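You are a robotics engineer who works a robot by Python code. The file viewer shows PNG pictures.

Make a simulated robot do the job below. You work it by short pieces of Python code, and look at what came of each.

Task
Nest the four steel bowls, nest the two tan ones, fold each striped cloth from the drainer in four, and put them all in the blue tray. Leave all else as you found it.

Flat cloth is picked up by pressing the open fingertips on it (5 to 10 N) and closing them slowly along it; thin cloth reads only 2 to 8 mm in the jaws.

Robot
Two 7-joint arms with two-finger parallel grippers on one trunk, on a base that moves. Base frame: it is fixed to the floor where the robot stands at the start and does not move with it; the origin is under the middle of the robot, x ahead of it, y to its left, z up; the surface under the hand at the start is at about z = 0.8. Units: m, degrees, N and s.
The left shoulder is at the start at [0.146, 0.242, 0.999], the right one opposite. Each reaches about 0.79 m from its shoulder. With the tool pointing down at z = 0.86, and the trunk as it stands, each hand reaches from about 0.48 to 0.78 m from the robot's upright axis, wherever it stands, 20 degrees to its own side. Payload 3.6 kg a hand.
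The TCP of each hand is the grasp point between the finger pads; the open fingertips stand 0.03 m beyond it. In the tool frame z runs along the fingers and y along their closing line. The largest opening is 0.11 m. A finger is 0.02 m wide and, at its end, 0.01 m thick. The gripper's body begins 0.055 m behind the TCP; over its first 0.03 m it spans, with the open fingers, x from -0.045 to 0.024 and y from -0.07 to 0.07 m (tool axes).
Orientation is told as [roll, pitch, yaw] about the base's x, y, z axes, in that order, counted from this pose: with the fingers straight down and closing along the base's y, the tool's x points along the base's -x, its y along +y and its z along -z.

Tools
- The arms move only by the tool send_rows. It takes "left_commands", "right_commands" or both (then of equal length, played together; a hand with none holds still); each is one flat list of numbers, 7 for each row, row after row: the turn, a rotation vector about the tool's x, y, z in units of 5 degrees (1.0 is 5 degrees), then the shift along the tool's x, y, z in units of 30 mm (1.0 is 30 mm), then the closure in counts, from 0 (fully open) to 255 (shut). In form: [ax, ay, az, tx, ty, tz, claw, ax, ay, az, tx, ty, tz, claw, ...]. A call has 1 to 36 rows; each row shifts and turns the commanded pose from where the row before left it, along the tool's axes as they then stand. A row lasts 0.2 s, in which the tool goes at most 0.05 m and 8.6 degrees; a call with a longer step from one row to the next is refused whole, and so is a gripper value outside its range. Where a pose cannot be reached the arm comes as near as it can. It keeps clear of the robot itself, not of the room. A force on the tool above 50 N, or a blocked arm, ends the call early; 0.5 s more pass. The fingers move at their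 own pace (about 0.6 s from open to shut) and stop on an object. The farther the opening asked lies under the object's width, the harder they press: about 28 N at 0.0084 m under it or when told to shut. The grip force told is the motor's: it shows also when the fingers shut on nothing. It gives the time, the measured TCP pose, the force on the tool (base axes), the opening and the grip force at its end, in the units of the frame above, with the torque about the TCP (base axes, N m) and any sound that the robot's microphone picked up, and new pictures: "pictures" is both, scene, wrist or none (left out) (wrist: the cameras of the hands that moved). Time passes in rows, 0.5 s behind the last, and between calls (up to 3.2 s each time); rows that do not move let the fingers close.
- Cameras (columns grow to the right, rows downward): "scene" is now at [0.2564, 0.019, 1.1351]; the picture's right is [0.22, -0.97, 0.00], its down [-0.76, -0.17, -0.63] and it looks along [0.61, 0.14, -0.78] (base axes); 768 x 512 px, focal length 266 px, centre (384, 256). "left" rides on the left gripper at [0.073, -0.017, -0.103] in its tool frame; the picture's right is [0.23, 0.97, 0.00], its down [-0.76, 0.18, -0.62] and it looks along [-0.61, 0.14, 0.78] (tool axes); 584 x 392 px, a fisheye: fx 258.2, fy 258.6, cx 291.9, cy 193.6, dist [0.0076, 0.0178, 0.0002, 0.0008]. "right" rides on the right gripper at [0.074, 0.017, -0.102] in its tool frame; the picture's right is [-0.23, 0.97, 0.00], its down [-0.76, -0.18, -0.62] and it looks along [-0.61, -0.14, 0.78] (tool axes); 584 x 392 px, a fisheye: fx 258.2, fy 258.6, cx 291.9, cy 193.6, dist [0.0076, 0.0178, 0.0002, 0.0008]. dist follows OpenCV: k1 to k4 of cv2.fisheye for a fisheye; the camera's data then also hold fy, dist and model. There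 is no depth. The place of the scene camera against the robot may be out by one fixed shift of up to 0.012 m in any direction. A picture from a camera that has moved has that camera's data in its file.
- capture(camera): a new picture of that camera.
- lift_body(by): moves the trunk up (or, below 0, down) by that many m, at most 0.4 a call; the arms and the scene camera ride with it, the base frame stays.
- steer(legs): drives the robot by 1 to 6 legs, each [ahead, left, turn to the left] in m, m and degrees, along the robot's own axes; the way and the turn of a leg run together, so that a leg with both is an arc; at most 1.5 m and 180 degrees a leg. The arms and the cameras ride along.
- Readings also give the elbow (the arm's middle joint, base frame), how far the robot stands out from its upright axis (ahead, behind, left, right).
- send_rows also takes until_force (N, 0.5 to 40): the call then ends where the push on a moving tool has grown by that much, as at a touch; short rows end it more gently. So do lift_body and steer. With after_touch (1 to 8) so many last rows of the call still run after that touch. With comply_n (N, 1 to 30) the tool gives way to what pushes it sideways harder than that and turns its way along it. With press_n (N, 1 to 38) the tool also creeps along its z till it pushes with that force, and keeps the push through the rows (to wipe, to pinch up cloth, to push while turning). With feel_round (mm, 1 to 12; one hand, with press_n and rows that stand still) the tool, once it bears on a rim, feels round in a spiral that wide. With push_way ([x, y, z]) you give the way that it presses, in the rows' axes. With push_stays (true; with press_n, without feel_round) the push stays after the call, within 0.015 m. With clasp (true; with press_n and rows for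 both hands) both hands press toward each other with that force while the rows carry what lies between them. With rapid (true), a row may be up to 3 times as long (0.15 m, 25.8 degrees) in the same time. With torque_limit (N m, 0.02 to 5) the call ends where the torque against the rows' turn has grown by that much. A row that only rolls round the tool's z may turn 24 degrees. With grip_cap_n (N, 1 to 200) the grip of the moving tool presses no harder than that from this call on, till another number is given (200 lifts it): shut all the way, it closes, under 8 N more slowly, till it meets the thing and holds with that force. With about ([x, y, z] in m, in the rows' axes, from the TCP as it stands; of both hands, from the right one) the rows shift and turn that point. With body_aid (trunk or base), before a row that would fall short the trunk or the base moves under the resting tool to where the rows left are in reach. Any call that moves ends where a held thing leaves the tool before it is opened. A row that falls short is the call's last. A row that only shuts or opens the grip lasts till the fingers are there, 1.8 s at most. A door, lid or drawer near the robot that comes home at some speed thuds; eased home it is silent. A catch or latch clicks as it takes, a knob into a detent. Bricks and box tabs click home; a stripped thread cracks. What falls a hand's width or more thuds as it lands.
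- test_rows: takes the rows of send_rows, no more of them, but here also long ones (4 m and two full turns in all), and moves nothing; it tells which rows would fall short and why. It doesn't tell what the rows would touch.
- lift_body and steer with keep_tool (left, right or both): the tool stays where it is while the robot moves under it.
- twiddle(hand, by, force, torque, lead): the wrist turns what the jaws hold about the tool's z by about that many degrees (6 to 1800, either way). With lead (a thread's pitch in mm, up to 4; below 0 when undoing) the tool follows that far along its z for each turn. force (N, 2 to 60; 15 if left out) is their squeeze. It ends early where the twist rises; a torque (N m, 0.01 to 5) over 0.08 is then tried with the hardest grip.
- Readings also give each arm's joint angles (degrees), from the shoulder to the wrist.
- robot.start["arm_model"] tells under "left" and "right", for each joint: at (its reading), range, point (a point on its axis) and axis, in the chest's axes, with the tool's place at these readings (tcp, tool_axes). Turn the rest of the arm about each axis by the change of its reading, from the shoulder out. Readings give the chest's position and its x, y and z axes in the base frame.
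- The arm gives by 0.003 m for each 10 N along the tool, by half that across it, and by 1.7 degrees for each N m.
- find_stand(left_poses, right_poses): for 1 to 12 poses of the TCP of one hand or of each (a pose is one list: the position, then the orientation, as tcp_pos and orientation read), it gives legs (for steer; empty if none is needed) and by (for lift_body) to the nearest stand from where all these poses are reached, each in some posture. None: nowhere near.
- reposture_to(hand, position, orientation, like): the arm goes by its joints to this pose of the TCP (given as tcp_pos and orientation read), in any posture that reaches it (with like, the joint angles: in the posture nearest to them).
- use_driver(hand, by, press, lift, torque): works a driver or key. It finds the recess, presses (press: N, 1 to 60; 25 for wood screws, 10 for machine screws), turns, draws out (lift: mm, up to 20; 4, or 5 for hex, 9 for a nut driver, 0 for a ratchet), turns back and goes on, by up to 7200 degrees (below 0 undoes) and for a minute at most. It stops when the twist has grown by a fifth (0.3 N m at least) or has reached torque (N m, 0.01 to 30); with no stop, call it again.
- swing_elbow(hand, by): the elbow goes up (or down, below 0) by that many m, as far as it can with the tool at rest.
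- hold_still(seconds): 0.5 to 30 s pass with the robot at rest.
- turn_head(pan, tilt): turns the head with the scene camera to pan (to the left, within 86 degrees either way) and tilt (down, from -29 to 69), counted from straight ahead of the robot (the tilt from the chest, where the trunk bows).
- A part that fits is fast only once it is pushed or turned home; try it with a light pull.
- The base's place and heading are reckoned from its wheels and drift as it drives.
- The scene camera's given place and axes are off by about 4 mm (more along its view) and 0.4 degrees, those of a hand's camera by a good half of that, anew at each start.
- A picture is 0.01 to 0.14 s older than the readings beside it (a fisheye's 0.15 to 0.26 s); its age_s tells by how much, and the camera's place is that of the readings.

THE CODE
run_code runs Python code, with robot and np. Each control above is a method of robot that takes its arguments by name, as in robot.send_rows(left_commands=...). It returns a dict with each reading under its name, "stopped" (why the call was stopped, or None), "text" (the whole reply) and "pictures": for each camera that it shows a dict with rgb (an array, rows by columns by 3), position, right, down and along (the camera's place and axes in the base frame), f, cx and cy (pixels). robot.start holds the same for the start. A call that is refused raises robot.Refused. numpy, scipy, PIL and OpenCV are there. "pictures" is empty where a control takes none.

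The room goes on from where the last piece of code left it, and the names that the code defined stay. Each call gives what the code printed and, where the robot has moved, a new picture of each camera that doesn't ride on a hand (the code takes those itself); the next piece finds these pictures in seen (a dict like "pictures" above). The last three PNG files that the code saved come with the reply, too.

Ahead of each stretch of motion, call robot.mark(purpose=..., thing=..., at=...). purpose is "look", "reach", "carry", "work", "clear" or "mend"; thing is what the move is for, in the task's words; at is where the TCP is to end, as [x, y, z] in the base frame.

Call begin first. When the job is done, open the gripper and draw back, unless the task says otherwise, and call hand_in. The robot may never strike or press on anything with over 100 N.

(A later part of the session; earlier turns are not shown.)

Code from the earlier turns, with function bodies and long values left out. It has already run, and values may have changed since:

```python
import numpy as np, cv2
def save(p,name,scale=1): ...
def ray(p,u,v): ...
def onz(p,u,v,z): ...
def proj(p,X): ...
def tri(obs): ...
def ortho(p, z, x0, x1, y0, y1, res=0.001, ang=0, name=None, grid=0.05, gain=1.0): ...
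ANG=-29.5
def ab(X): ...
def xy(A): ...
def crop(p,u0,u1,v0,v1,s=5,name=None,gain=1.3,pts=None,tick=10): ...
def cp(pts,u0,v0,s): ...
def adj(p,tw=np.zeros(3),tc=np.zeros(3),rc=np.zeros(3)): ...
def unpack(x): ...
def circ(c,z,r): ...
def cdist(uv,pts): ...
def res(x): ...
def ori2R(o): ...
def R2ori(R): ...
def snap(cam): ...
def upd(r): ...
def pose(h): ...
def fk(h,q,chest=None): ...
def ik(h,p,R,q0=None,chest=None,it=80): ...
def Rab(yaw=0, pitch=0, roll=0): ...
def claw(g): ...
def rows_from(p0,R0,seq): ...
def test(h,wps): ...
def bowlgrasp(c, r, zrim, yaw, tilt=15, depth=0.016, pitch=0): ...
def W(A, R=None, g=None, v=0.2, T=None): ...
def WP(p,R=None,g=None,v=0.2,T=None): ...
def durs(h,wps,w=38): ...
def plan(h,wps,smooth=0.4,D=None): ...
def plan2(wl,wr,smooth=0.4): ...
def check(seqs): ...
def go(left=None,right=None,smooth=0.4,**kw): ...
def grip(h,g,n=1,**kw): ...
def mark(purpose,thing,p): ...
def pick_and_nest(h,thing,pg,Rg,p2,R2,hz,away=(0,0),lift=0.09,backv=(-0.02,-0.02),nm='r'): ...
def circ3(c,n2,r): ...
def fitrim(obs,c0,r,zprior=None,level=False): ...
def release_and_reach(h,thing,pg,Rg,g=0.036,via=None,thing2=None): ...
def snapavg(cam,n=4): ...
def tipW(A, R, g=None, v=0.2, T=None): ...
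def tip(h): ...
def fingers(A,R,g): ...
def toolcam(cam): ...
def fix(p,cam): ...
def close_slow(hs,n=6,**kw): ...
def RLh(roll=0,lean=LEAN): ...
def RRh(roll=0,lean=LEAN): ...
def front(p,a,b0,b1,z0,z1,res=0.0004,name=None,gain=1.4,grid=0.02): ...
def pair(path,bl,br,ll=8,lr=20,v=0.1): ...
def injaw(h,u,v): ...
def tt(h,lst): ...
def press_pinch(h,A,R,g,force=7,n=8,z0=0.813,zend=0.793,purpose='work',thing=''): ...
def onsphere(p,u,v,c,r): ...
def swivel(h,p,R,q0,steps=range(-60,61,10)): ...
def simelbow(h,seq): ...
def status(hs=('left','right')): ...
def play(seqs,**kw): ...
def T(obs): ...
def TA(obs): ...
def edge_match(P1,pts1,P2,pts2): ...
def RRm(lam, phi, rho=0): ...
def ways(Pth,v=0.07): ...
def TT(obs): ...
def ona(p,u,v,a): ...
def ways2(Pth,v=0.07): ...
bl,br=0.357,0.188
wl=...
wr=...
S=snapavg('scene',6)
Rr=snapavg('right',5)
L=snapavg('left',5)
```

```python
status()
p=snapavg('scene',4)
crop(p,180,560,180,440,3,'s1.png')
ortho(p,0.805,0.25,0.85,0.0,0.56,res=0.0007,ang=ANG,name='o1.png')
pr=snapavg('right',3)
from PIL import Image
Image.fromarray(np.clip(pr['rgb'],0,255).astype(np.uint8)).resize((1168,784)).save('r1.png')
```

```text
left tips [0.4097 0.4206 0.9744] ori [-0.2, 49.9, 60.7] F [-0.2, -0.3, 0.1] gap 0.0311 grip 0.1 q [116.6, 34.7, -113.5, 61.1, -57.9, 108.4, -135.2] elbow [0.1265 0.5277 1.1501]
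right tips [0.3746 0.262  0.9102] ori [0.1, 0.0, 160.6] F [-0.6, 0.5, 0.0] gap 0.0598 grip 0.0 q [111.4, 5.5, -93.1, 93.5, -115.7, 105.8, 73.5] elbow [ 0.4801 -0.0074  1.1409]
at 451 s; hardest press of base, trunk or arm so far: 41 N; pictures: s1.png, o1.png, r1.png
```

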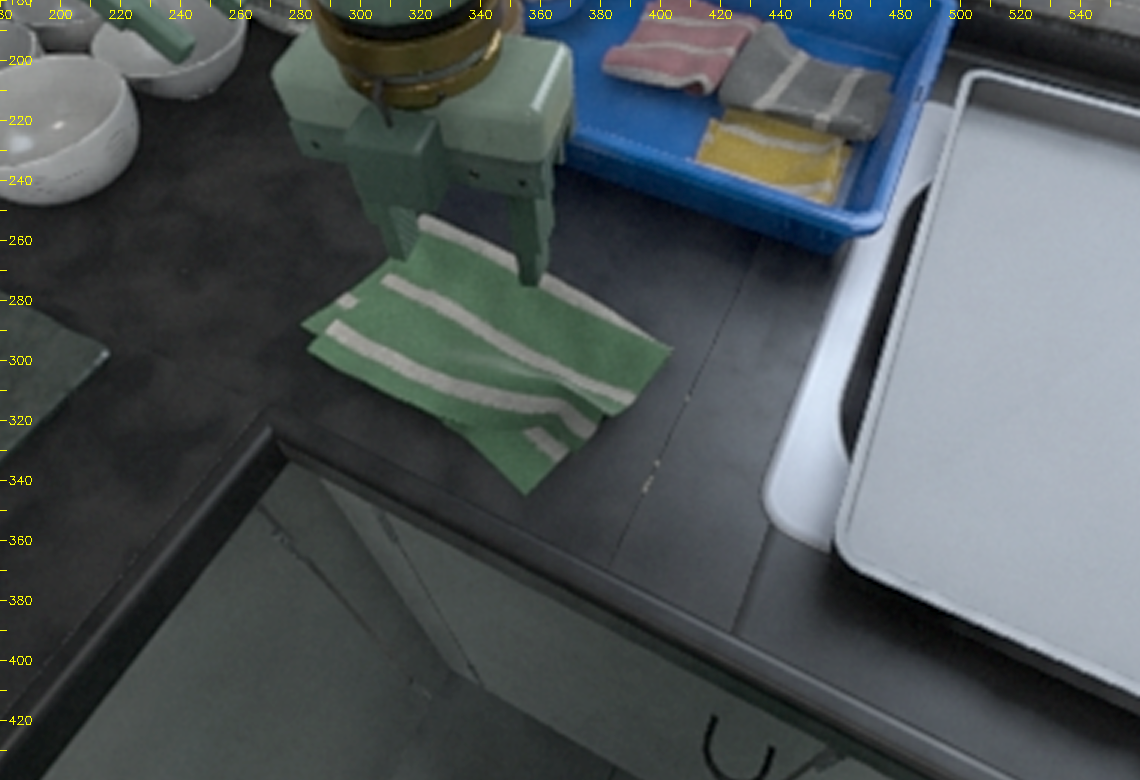

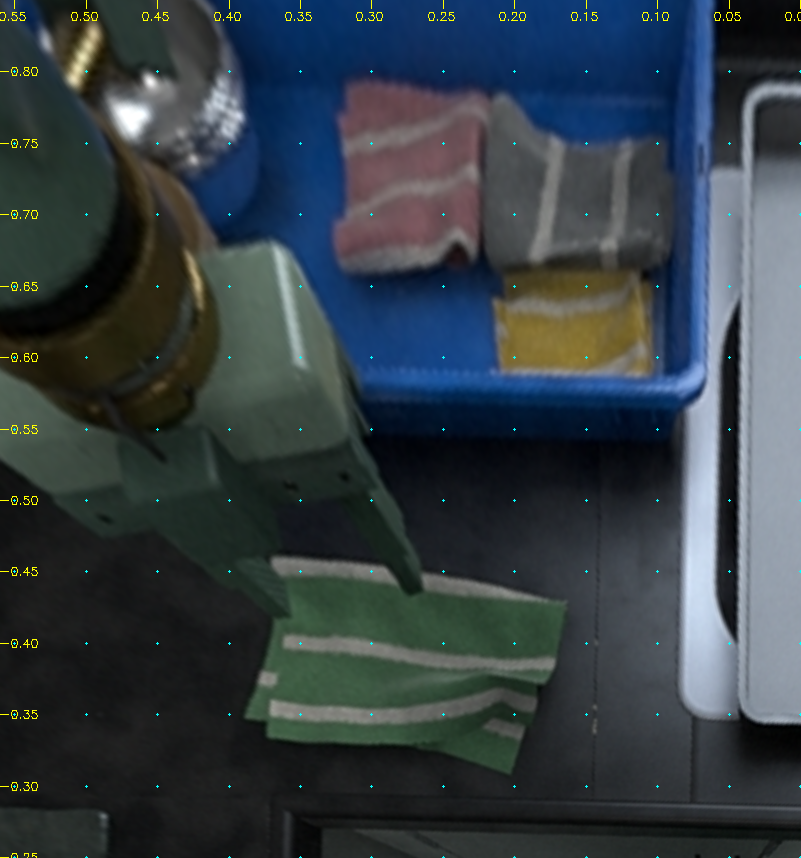

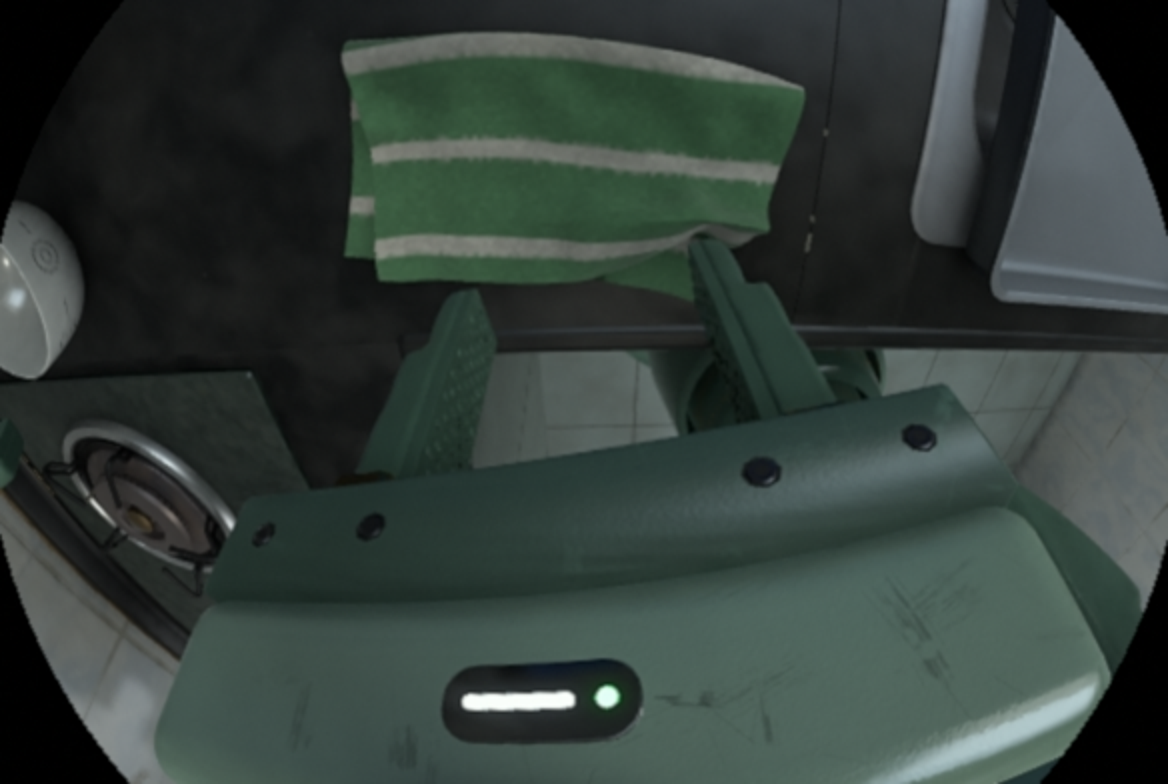

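```python
ortho(pr,0.805,0.27,0.52,0.10,0.45,res=0.0004,ang=ANG,name='o2.png')
for nm,(u,v) in dict(foldL=(343,44),foldR=(804,89),topL=(378,281),lowL=(346,256),topmid=(590,282)).items():
    print(nm,ab(onz(pr,u/2,v/2,0.805)))
for nm,(u,v) in dict(foldL=(420,215),foldR=(672,350),topL=(307,349),lowL=(301,325),lowR=(526,494),topR=(578,452)).items():
    print(nm,ab(onz(p,180+u/3,180+v/3,0.805)))
```

```text
foldL [0.4594 0.3668 0.805 ]
foldR [0.4254 0.159  0.805 ]
topL [0.3355 0.376  0.805 ]
lowL [0.3524 0.3907 0.805 ]
topmid [0.3255 0.2622 0.805 ]
foldL [0.4584 0.3708 0.805 ]
foldR [0.4277 0.1635 0.805 ]
topL [0.3343 0.3733 0.805 ]
lowL [0.3472 0.3884 0.805 ]
lowR [0.3088 0.2027 0.805 ]
topR [0.3427 0.1873 0.805 ]
at 451 s; hardest press of base, trunk or arm so far: 41 N; pictures: o2.png
```

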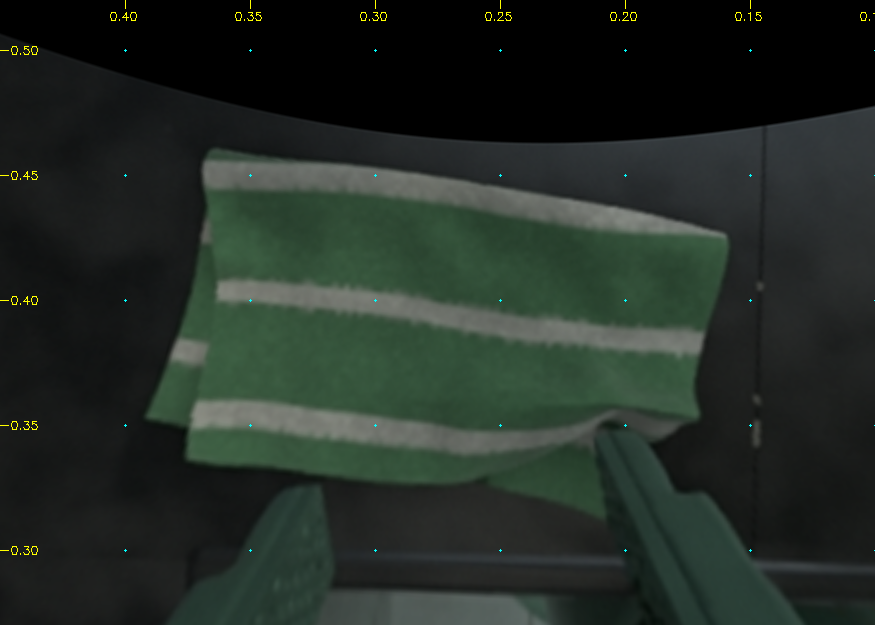

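```python
Rp=Rab(-191)
print(tt('right',[((0.388,0.276,0.815),Rp),((0.388,0.276,0.793),Rp),((0.388,0.276,0.93),Rp)]))
press_pinch('right',(0.388,0.276),Rp,0.06,force=7,n=8,z0=0.815,zend=0.793,purpose='reach',thing='green striped cloth')
pr=snapavg('right',2)
Image.fromarray(np.clip(pr['rgb'],0,255).astype(np.uint8)).resize((1168,784)).save('r1.png')
p=snapavg('scene',3)
crop(p,250,450,200,380,5,'s1.png')
```

```text
every row is in reach
STOPPED stopped in row 5 (right hand): the force on the tool changed by as much as was asked; the commanded pose now lies on the row's line, as far along as the tool got
touch at [0.3882 0.2756 0.8033] [-0.1, 0.9, 0.7]
None
right tips [0.3876 0.2759 0.8029] ori [-0.3, 0.1, 139.4] F [-0.8, -0.8, 6.1] gap 0.0032 grip 28.0 q [98.2, 3.5, -97.5, 87.0, -125.2, 98.2, 94.9] elbow [0.4755 0.0026 1.0659]
[0.3876 0.2759 0.8029]
at 457 s; hardest press of base, trunk or arm so far: 41 N; pictures: scene, r1.png, s1.png
```

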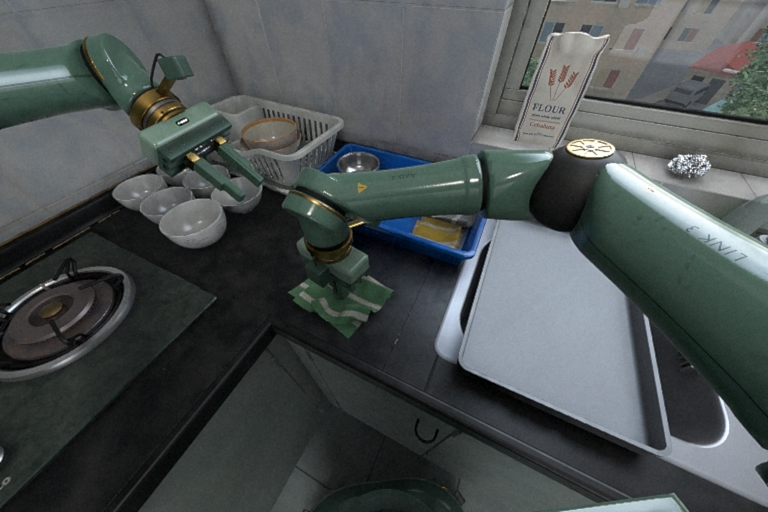

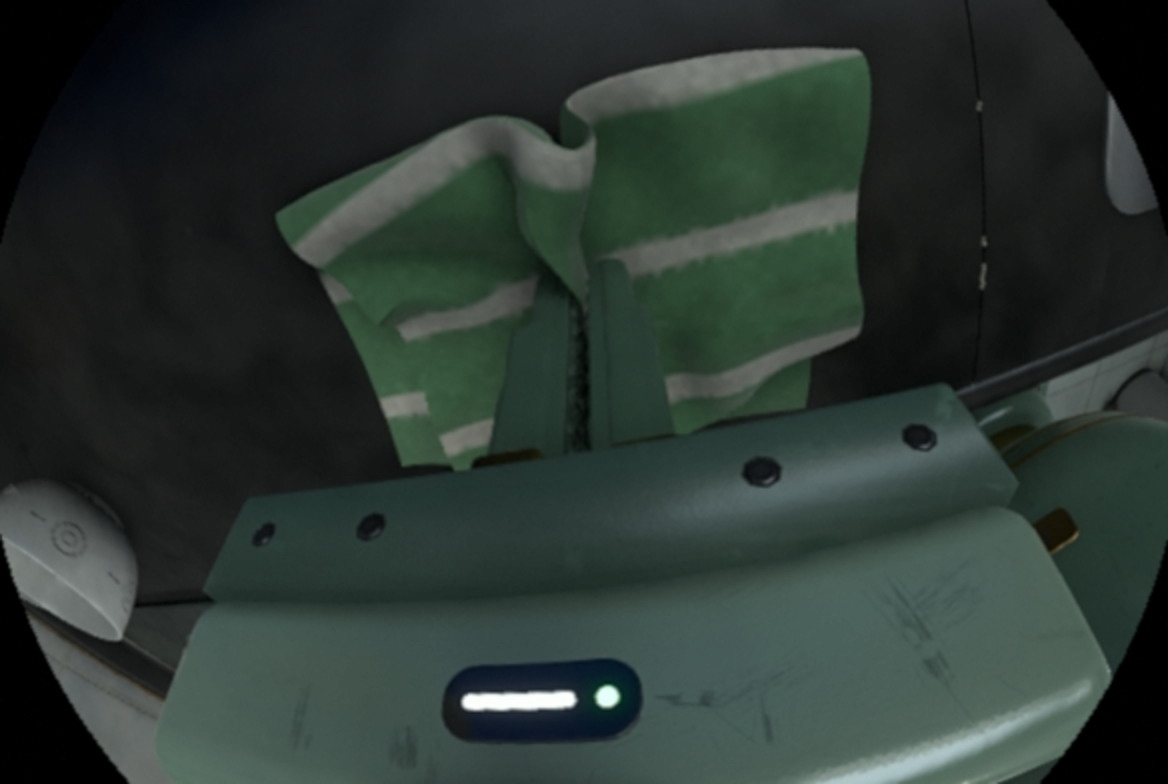

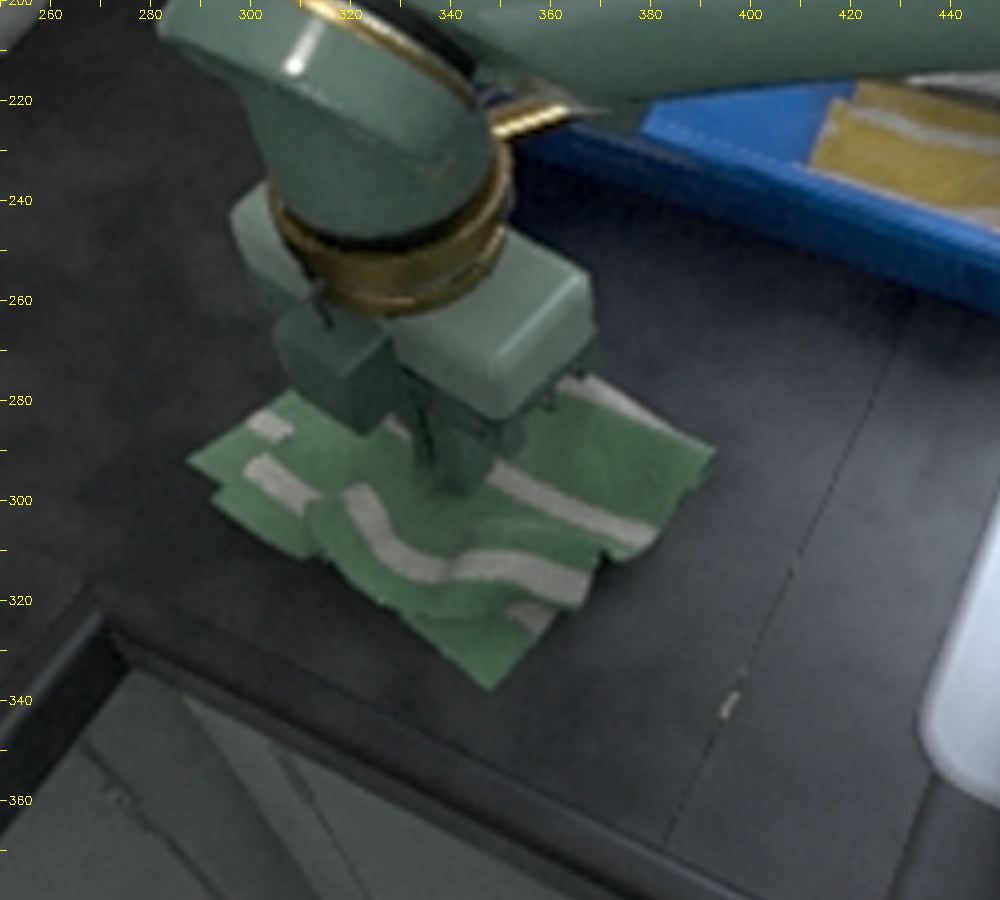

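```python
mark('work','green striped cloth',xy([0.388,0.276,0.96]))
go(right=[tipW((0.388,0.276,0.85),Rp,None,v=0.05),tipW((0.388,0.276,0.93),Rp,None,v=0.08)],smooth=0.2)
pr=snapavg('right',2)
Image.fromarray(np.clip(pr['rgb'],0,255).astype(np.uint8)).resize((1168,784)).save('r1.png')
pl=snapavg('left',2)
Image.fromarray(np.clip(pl['rgb'],0,255).astype(np.uint8)).resize((1168,784)).save('l1.png')
p=snapavg('scene',3)
crop(p,250,450,180,360,5,'s1.png',gain=1.3)
```

```text
right tips [0.3888 0.2769 0.9269] ori [0.4, 0.0, 139.5] F [-0.5, 0.5, -0.3] gap 0.0032 grip 27.8 q [112.1, 3.6, -91.4, 87.1, -116.4, 109.4, 88.7] elbow [0.4736 0.0015 1.145 ]
  rows 11 err [ 0.0013  0.0005 -0.0031] 0.4 chest [0.0845, 0.0001, 1.1033]
at 461 s; hardest press of base, trunk or arm so far: 41 N; pictures: scene, r1.png, l1.png, s1.png
```

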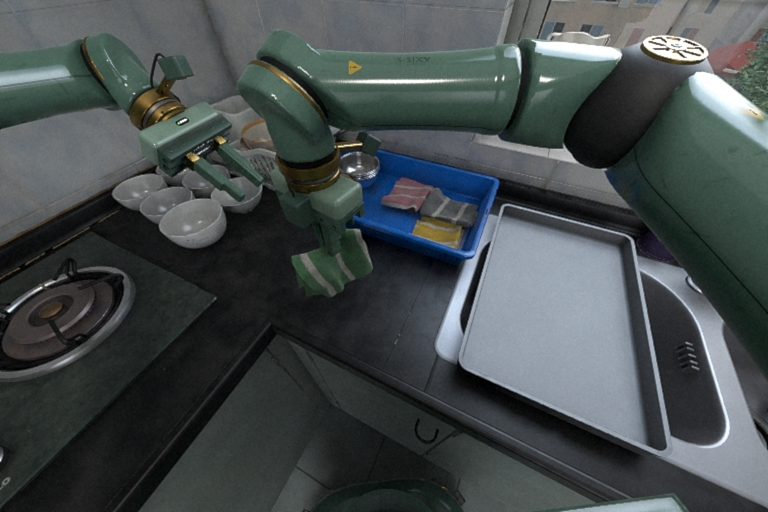

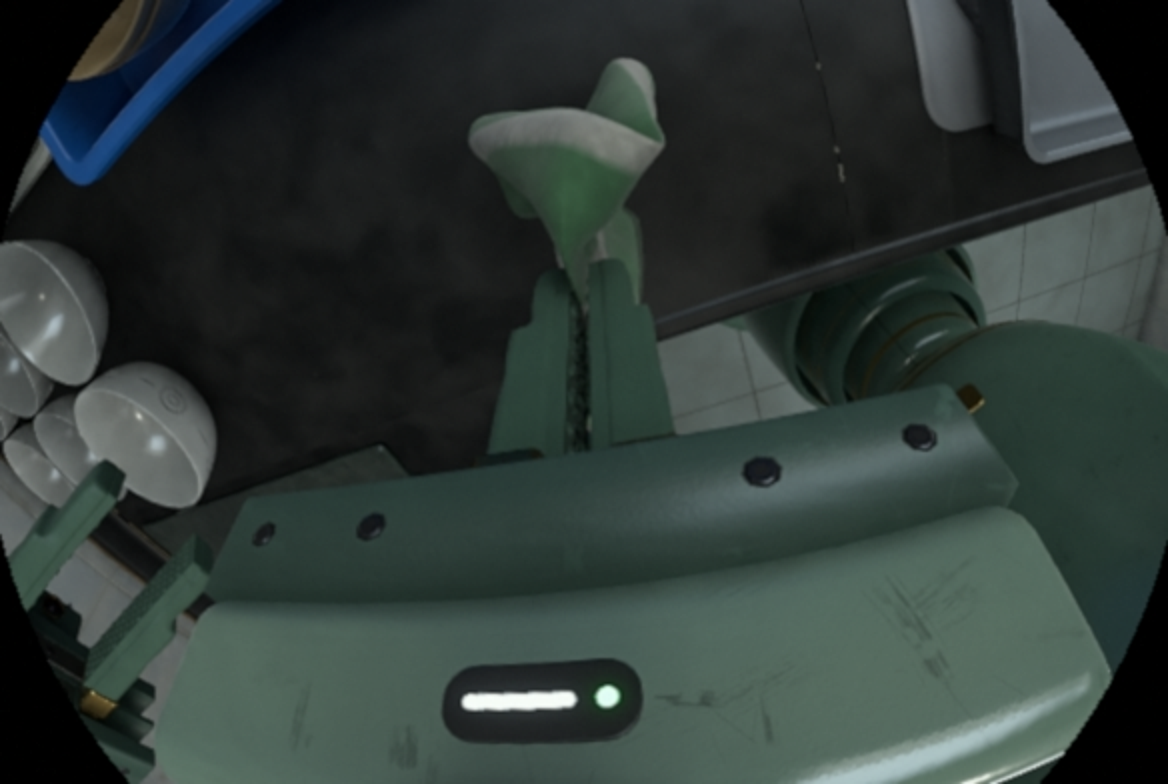

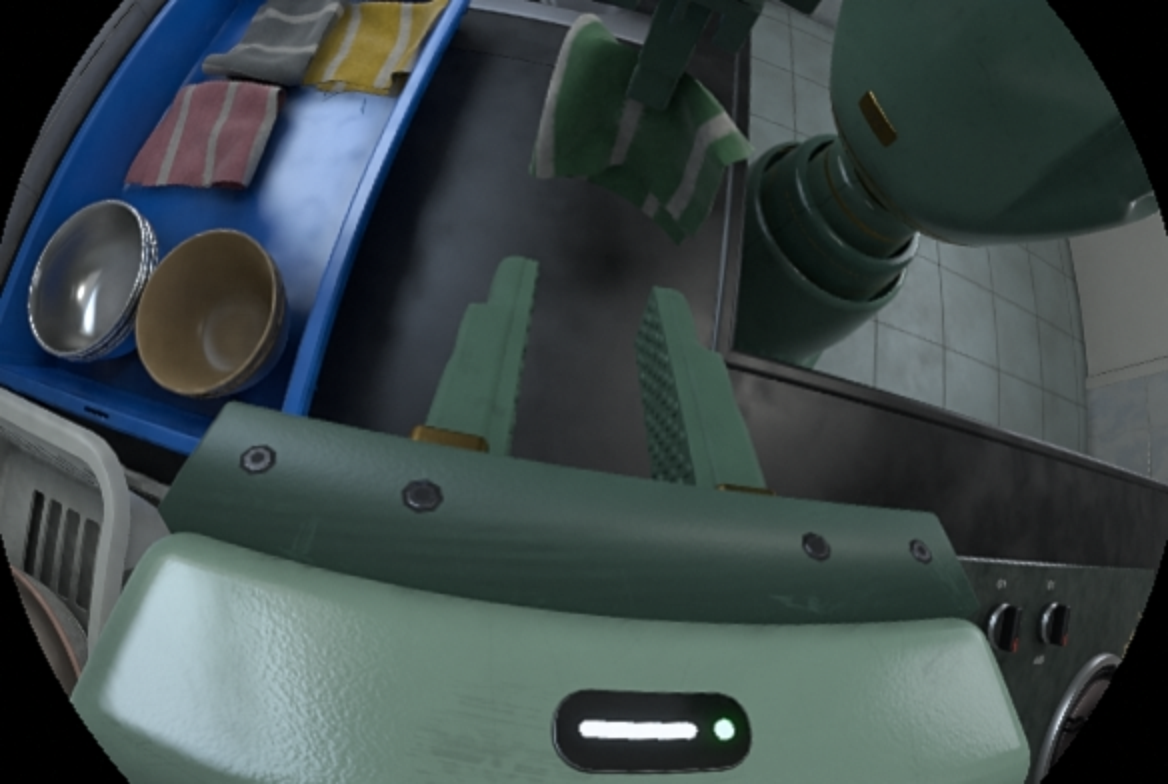

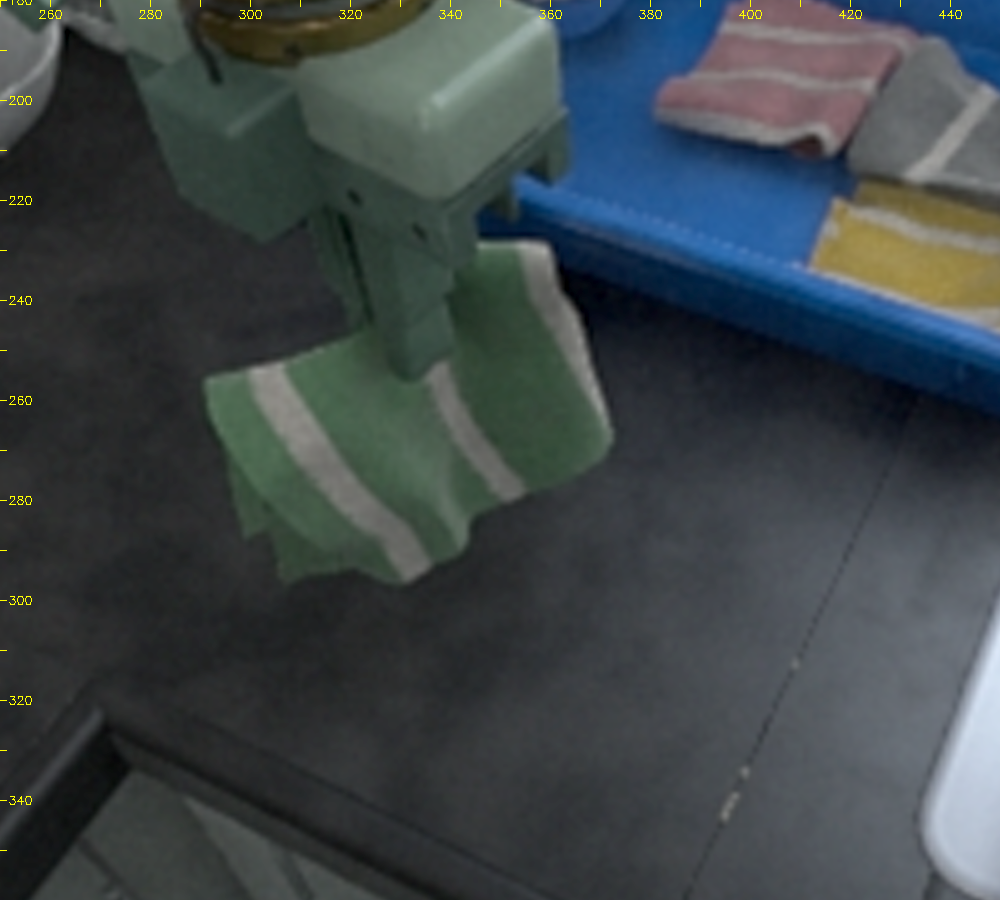

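```python
p=snapavg('scene',8)
crop(p,280,385,220,310,10,'s1.png',gain=1.8)
pl=snapavg('left',6)
crop(pl,250,390,0,135,7,'l1.png',gain=1.8)
pr=snapavg('right',6)
crop(pr,220,350,15,160,6,'r1.png',gain=1.6)
```

```text
at 461 s; hardest press of base, trunk or arm so far: 41 N; pictures: s1.png, l1.png, r1.png
```

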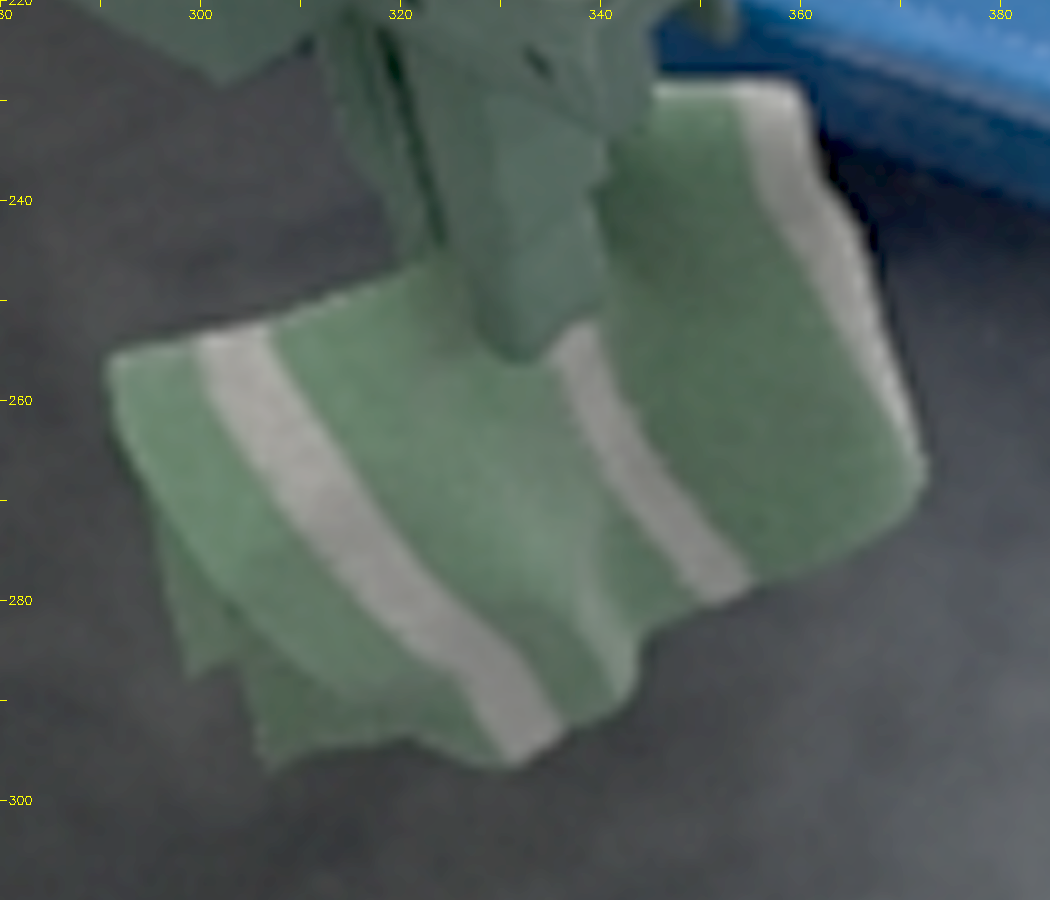

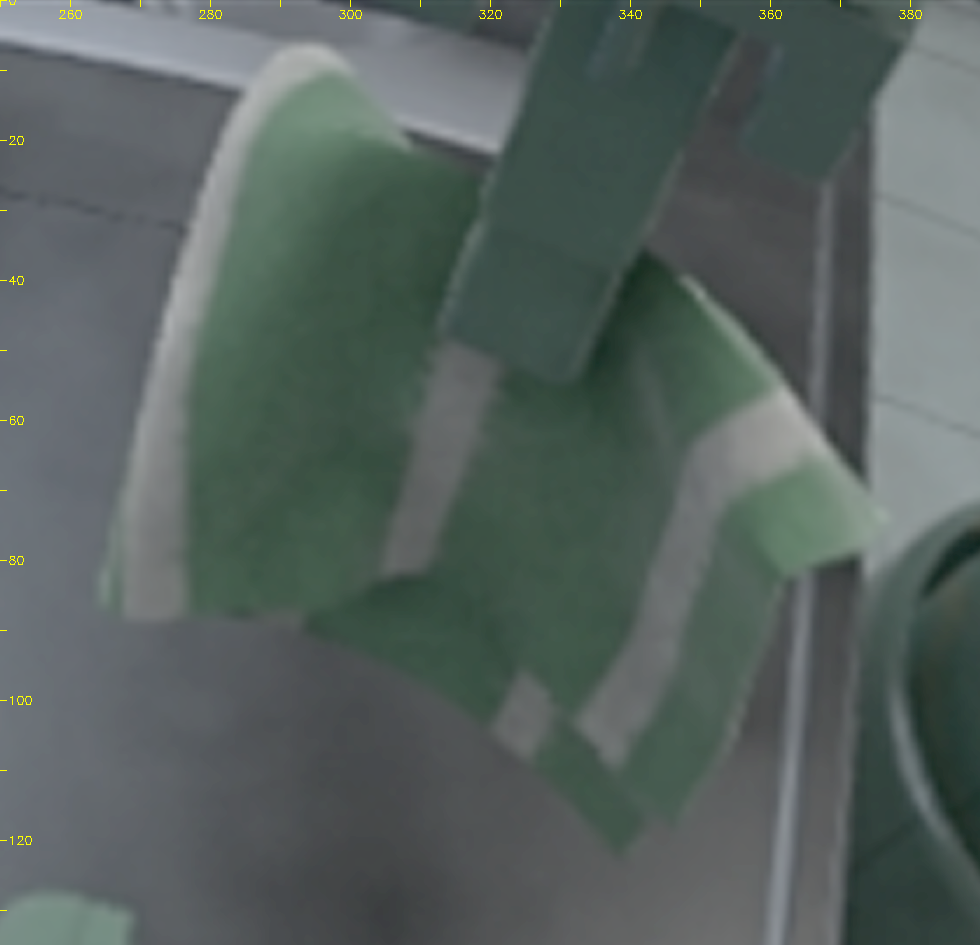

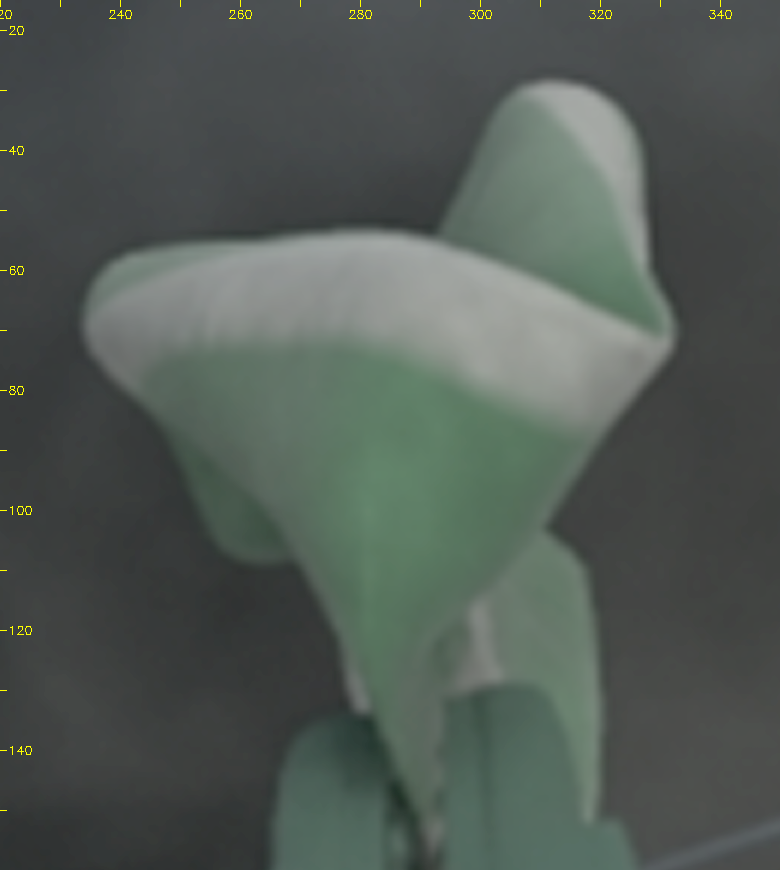

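```python
print(TA([(p,372,267),(pr,312,30)]))
W=[((0.43,0.277,0.968),Rab(-175,0,0)),((0.50,0.28,0.98),Rab(-140,0,8)),((0.58,0.283,0.972),Rab(-108,0,26)),((0.648,0.285,0.922),Rab(-90,0,46))]
print(tt('right',W+[((0.63,0.285,0.885),Rab(-90,0,40)),((0.60,0.285,0.864),Rab(-90,0,26)),((0.57,0.285,0.821),Rab(-90,0,6))]))
mark('carry','green striped cloth',xy([0.57,0.285,0.85]))
go(right=[tipW(A,R,None,v=0.12) for A,R in W],smooth=0.4)
p=snapavg('scene',4)
crop(p,320,480,130,270,6,'s1.png',gain=1.3)
pl=snapavg('left',3)
crop(pl,40,280,0,180,4,'l1.png',gain=1.4)
pr=snapavg('right',3)
Image.fromarray(np.clip(pr['rgb'],0,255).astype(np.uint8)).resize((1168,784)).save('r1.png')
```

```text
[0.4405 0.2361 0.8423] [[-0.5, 0.1], [0.8, -1.0]]
[0.4405 0.2361 0.8423]
every row is in reach
right tips [0.6473 0.2853 0.9215] ori [45.8, 0.3, -119.7] F [-0.5, 0.6, 0.3] gap 0.0032 grip 27.7 q [120.7, -0.9, -123.5, 69.9, -133.8, 86.8, -8.6] elbow [0.4575 0.014  1.1759]
  rows 18 err [-0.0004  0.0005 -0.0004] 0.4 chest [0.0846, 0.0002, 1.1033]
at 467 s; hardest press of base, trunk or arm so far: 41 N; pictures: scene, s1.png, l1.png, r1.png
```

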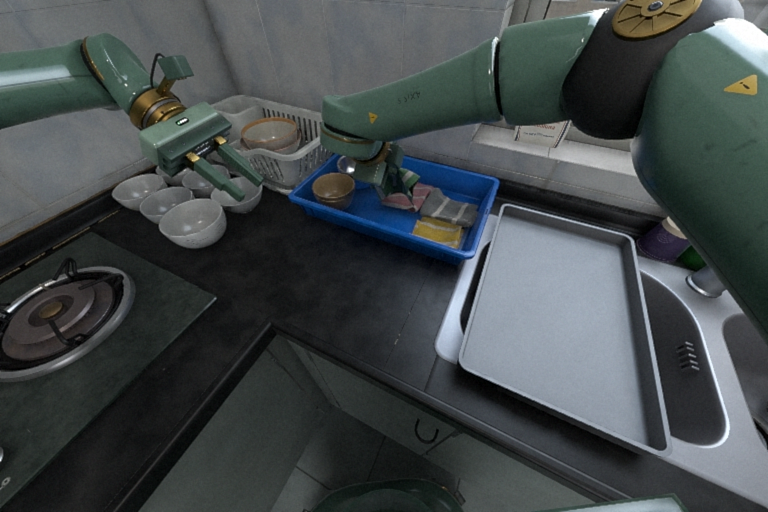

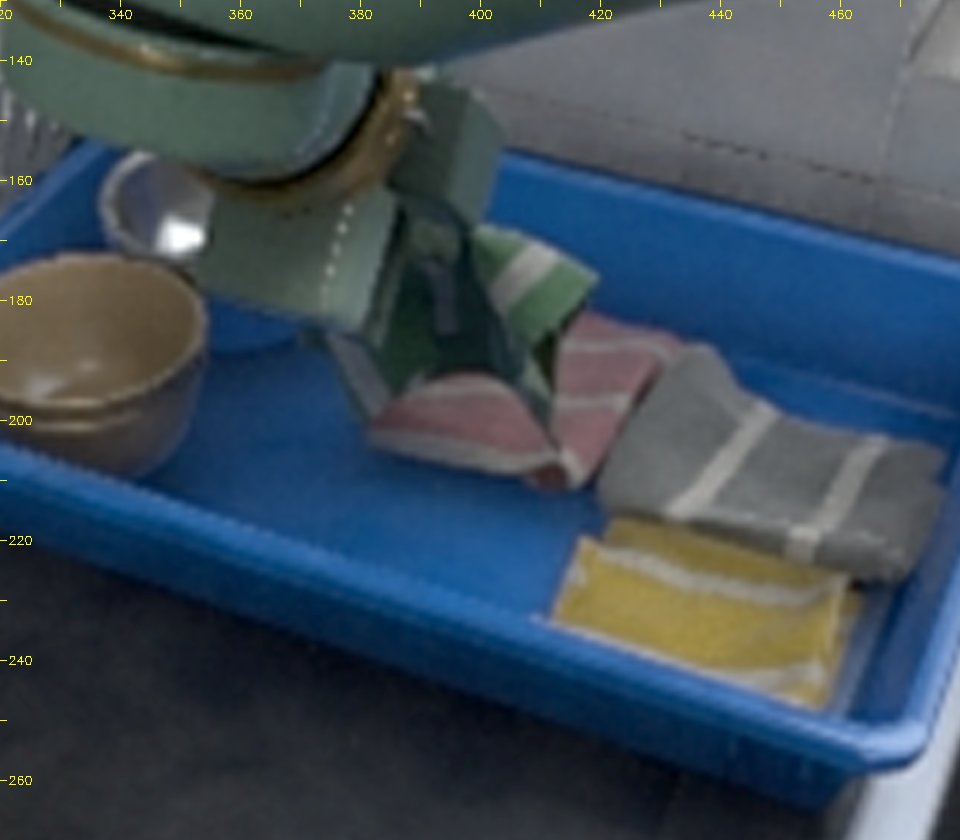

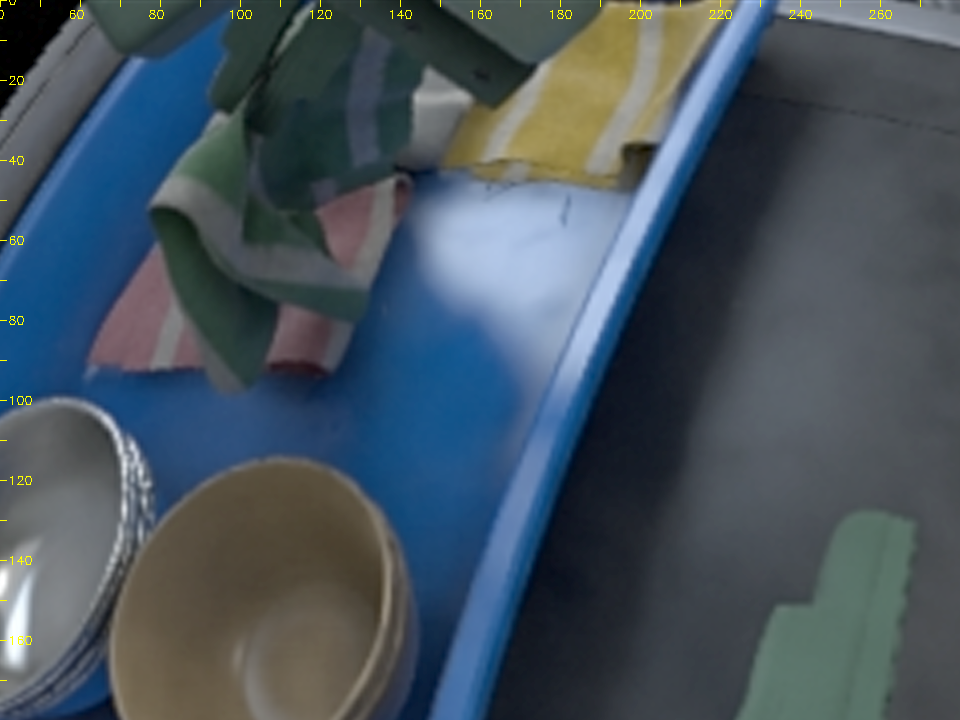

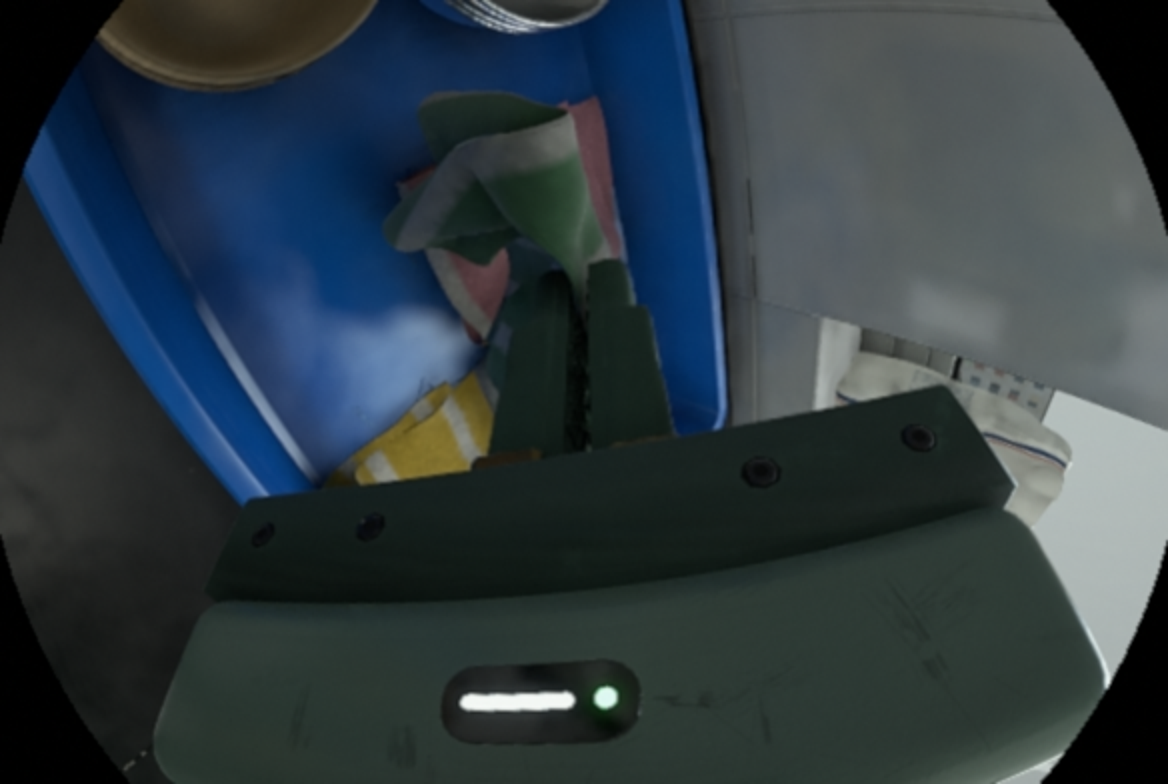

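```python
p=snapavg('scene',6);pl=snapavg('left',4);pr=snapavg('right',4)
TA([(pl,131,78),(pr,197,120),(p,382,199)])
TA([(pl,100,97),(pr,213,52)])
TA([(pl,79,51),(pr,284,56)])
TA([(pl,143,41),(p,412,202)])
crop(p,360,430,155,215,14,'s1.png',gain=2)
crop(pl,70,160,0,105,9,'l1.png',gain=2)
crop(pr,180,330,35,190,6,'r1.png',gain=2)
```

```text
[0.628  0.3039 0.8419] [[-3.3, -1.7], [-0.4, 1.8], [-1.1, 1.7]]
[0.6504 0.3466 0.8552] [[-3.0, 0.6], [-3.6, 4.3]]
[0.634  0.3396 0.9407] [[-4.6, -0.6], [-9.7, 6.0]]
[0.6414 0.2349 0.8422] [[-3.4, -3.5], [-1.7, 2.9]]
at 467 s; hardest press of base, trunk or arm so far: 41 N; pictures: s1.png, l1.png, r1.png
```

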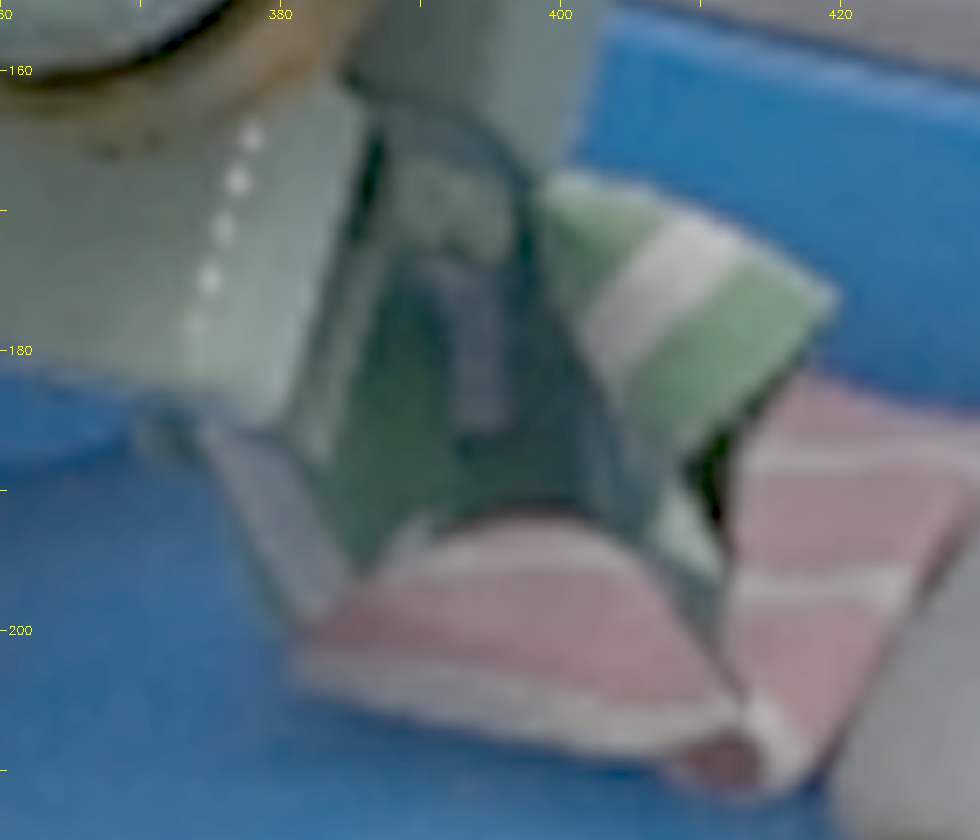

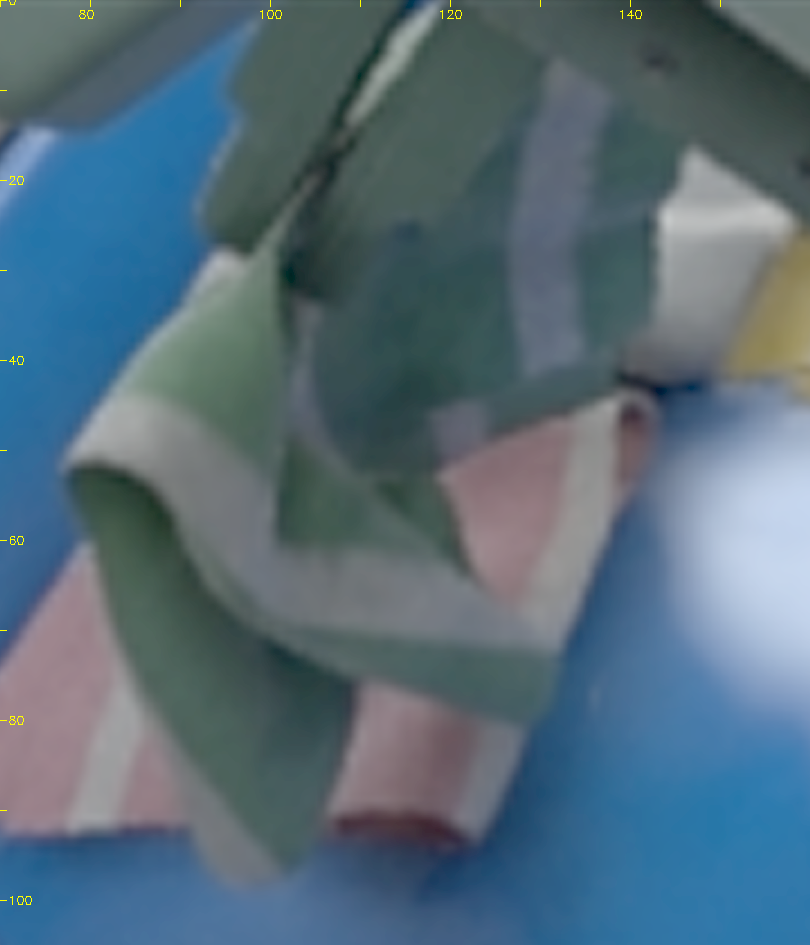

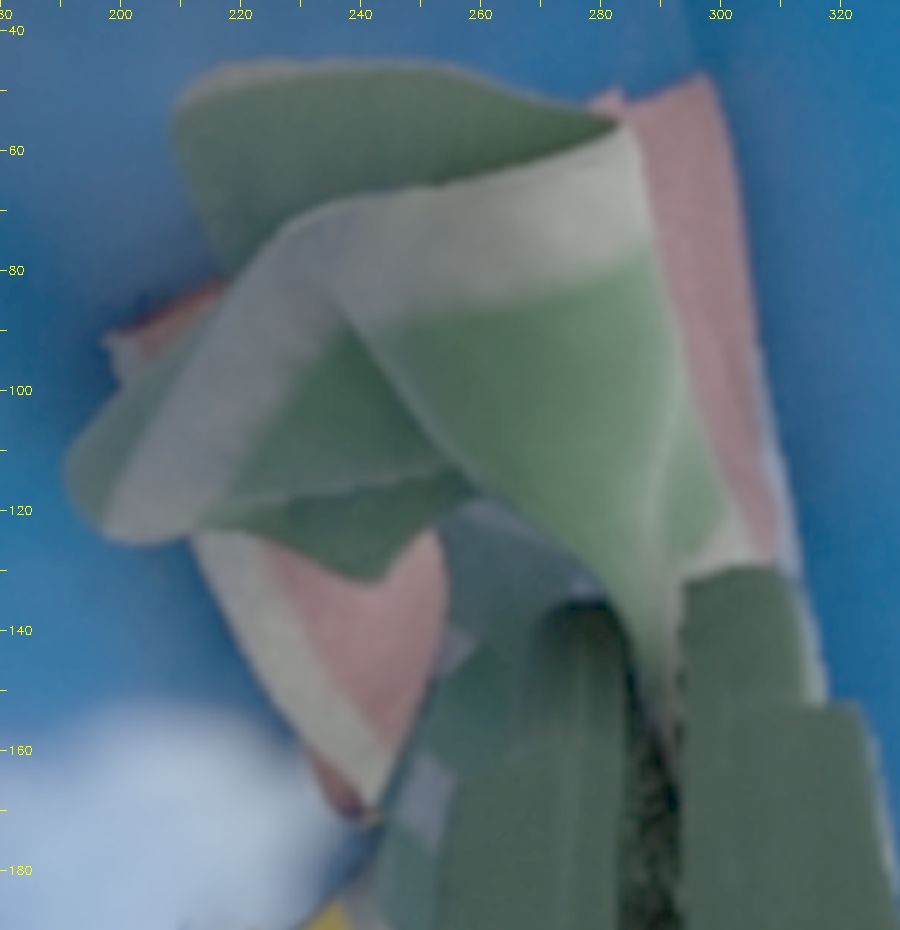

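```python
W=[((0.695,0.287,0.915),Rab(-90,0,50)),((0.708,0.287,0.900),Rab(-90,0,51)),((0.678,0.287,0.889),Rab(-90,0,46)),((0.648,0.287,0.881),Rab(-90,0,38)),((0.625,0.287,0.872),Rab(-90,0,31))]
print(tt('right',W))
mark('carry','green striped cloth',xy([0.57,0.287,0.85]))
go(right=[tipW(A,R,None,v=0.06) for A,R in W],smooth=0.2)
p=snapavg('scene',6);pl=snapavg('left',4);pr=snapavg('right',4)
crop(p,340,470,150,260,8,'s1.png',gain=1.5)
crop(pl,50,240,0,140,5,'l1.png',gain=1.6)
crop(pr,130,400,0,240,4,'r1.png',gain=1.8)
```

```text
every row is in reach
right tips [0.6256 0.2864 0.8725] ori [31.3, -0.1, -119.3] F [-0.3, 0.7, 0.2] gap 0.0032 grip 27.9 q [114.7, 0.5, -118.4, 64.2, -124.1, 84.8, -17.4] elbow [0.4666 0.0122 1.1461]
  rows 14 err [ 0.0002 -0.0007  0.0004] 0.4 chest [0.0845, 0.0001, 1.1033]
at 470 s; hardest press of base, trunk or arm so far: 41 N; pictures: scene, s1.png, l1.png, r1.png
```

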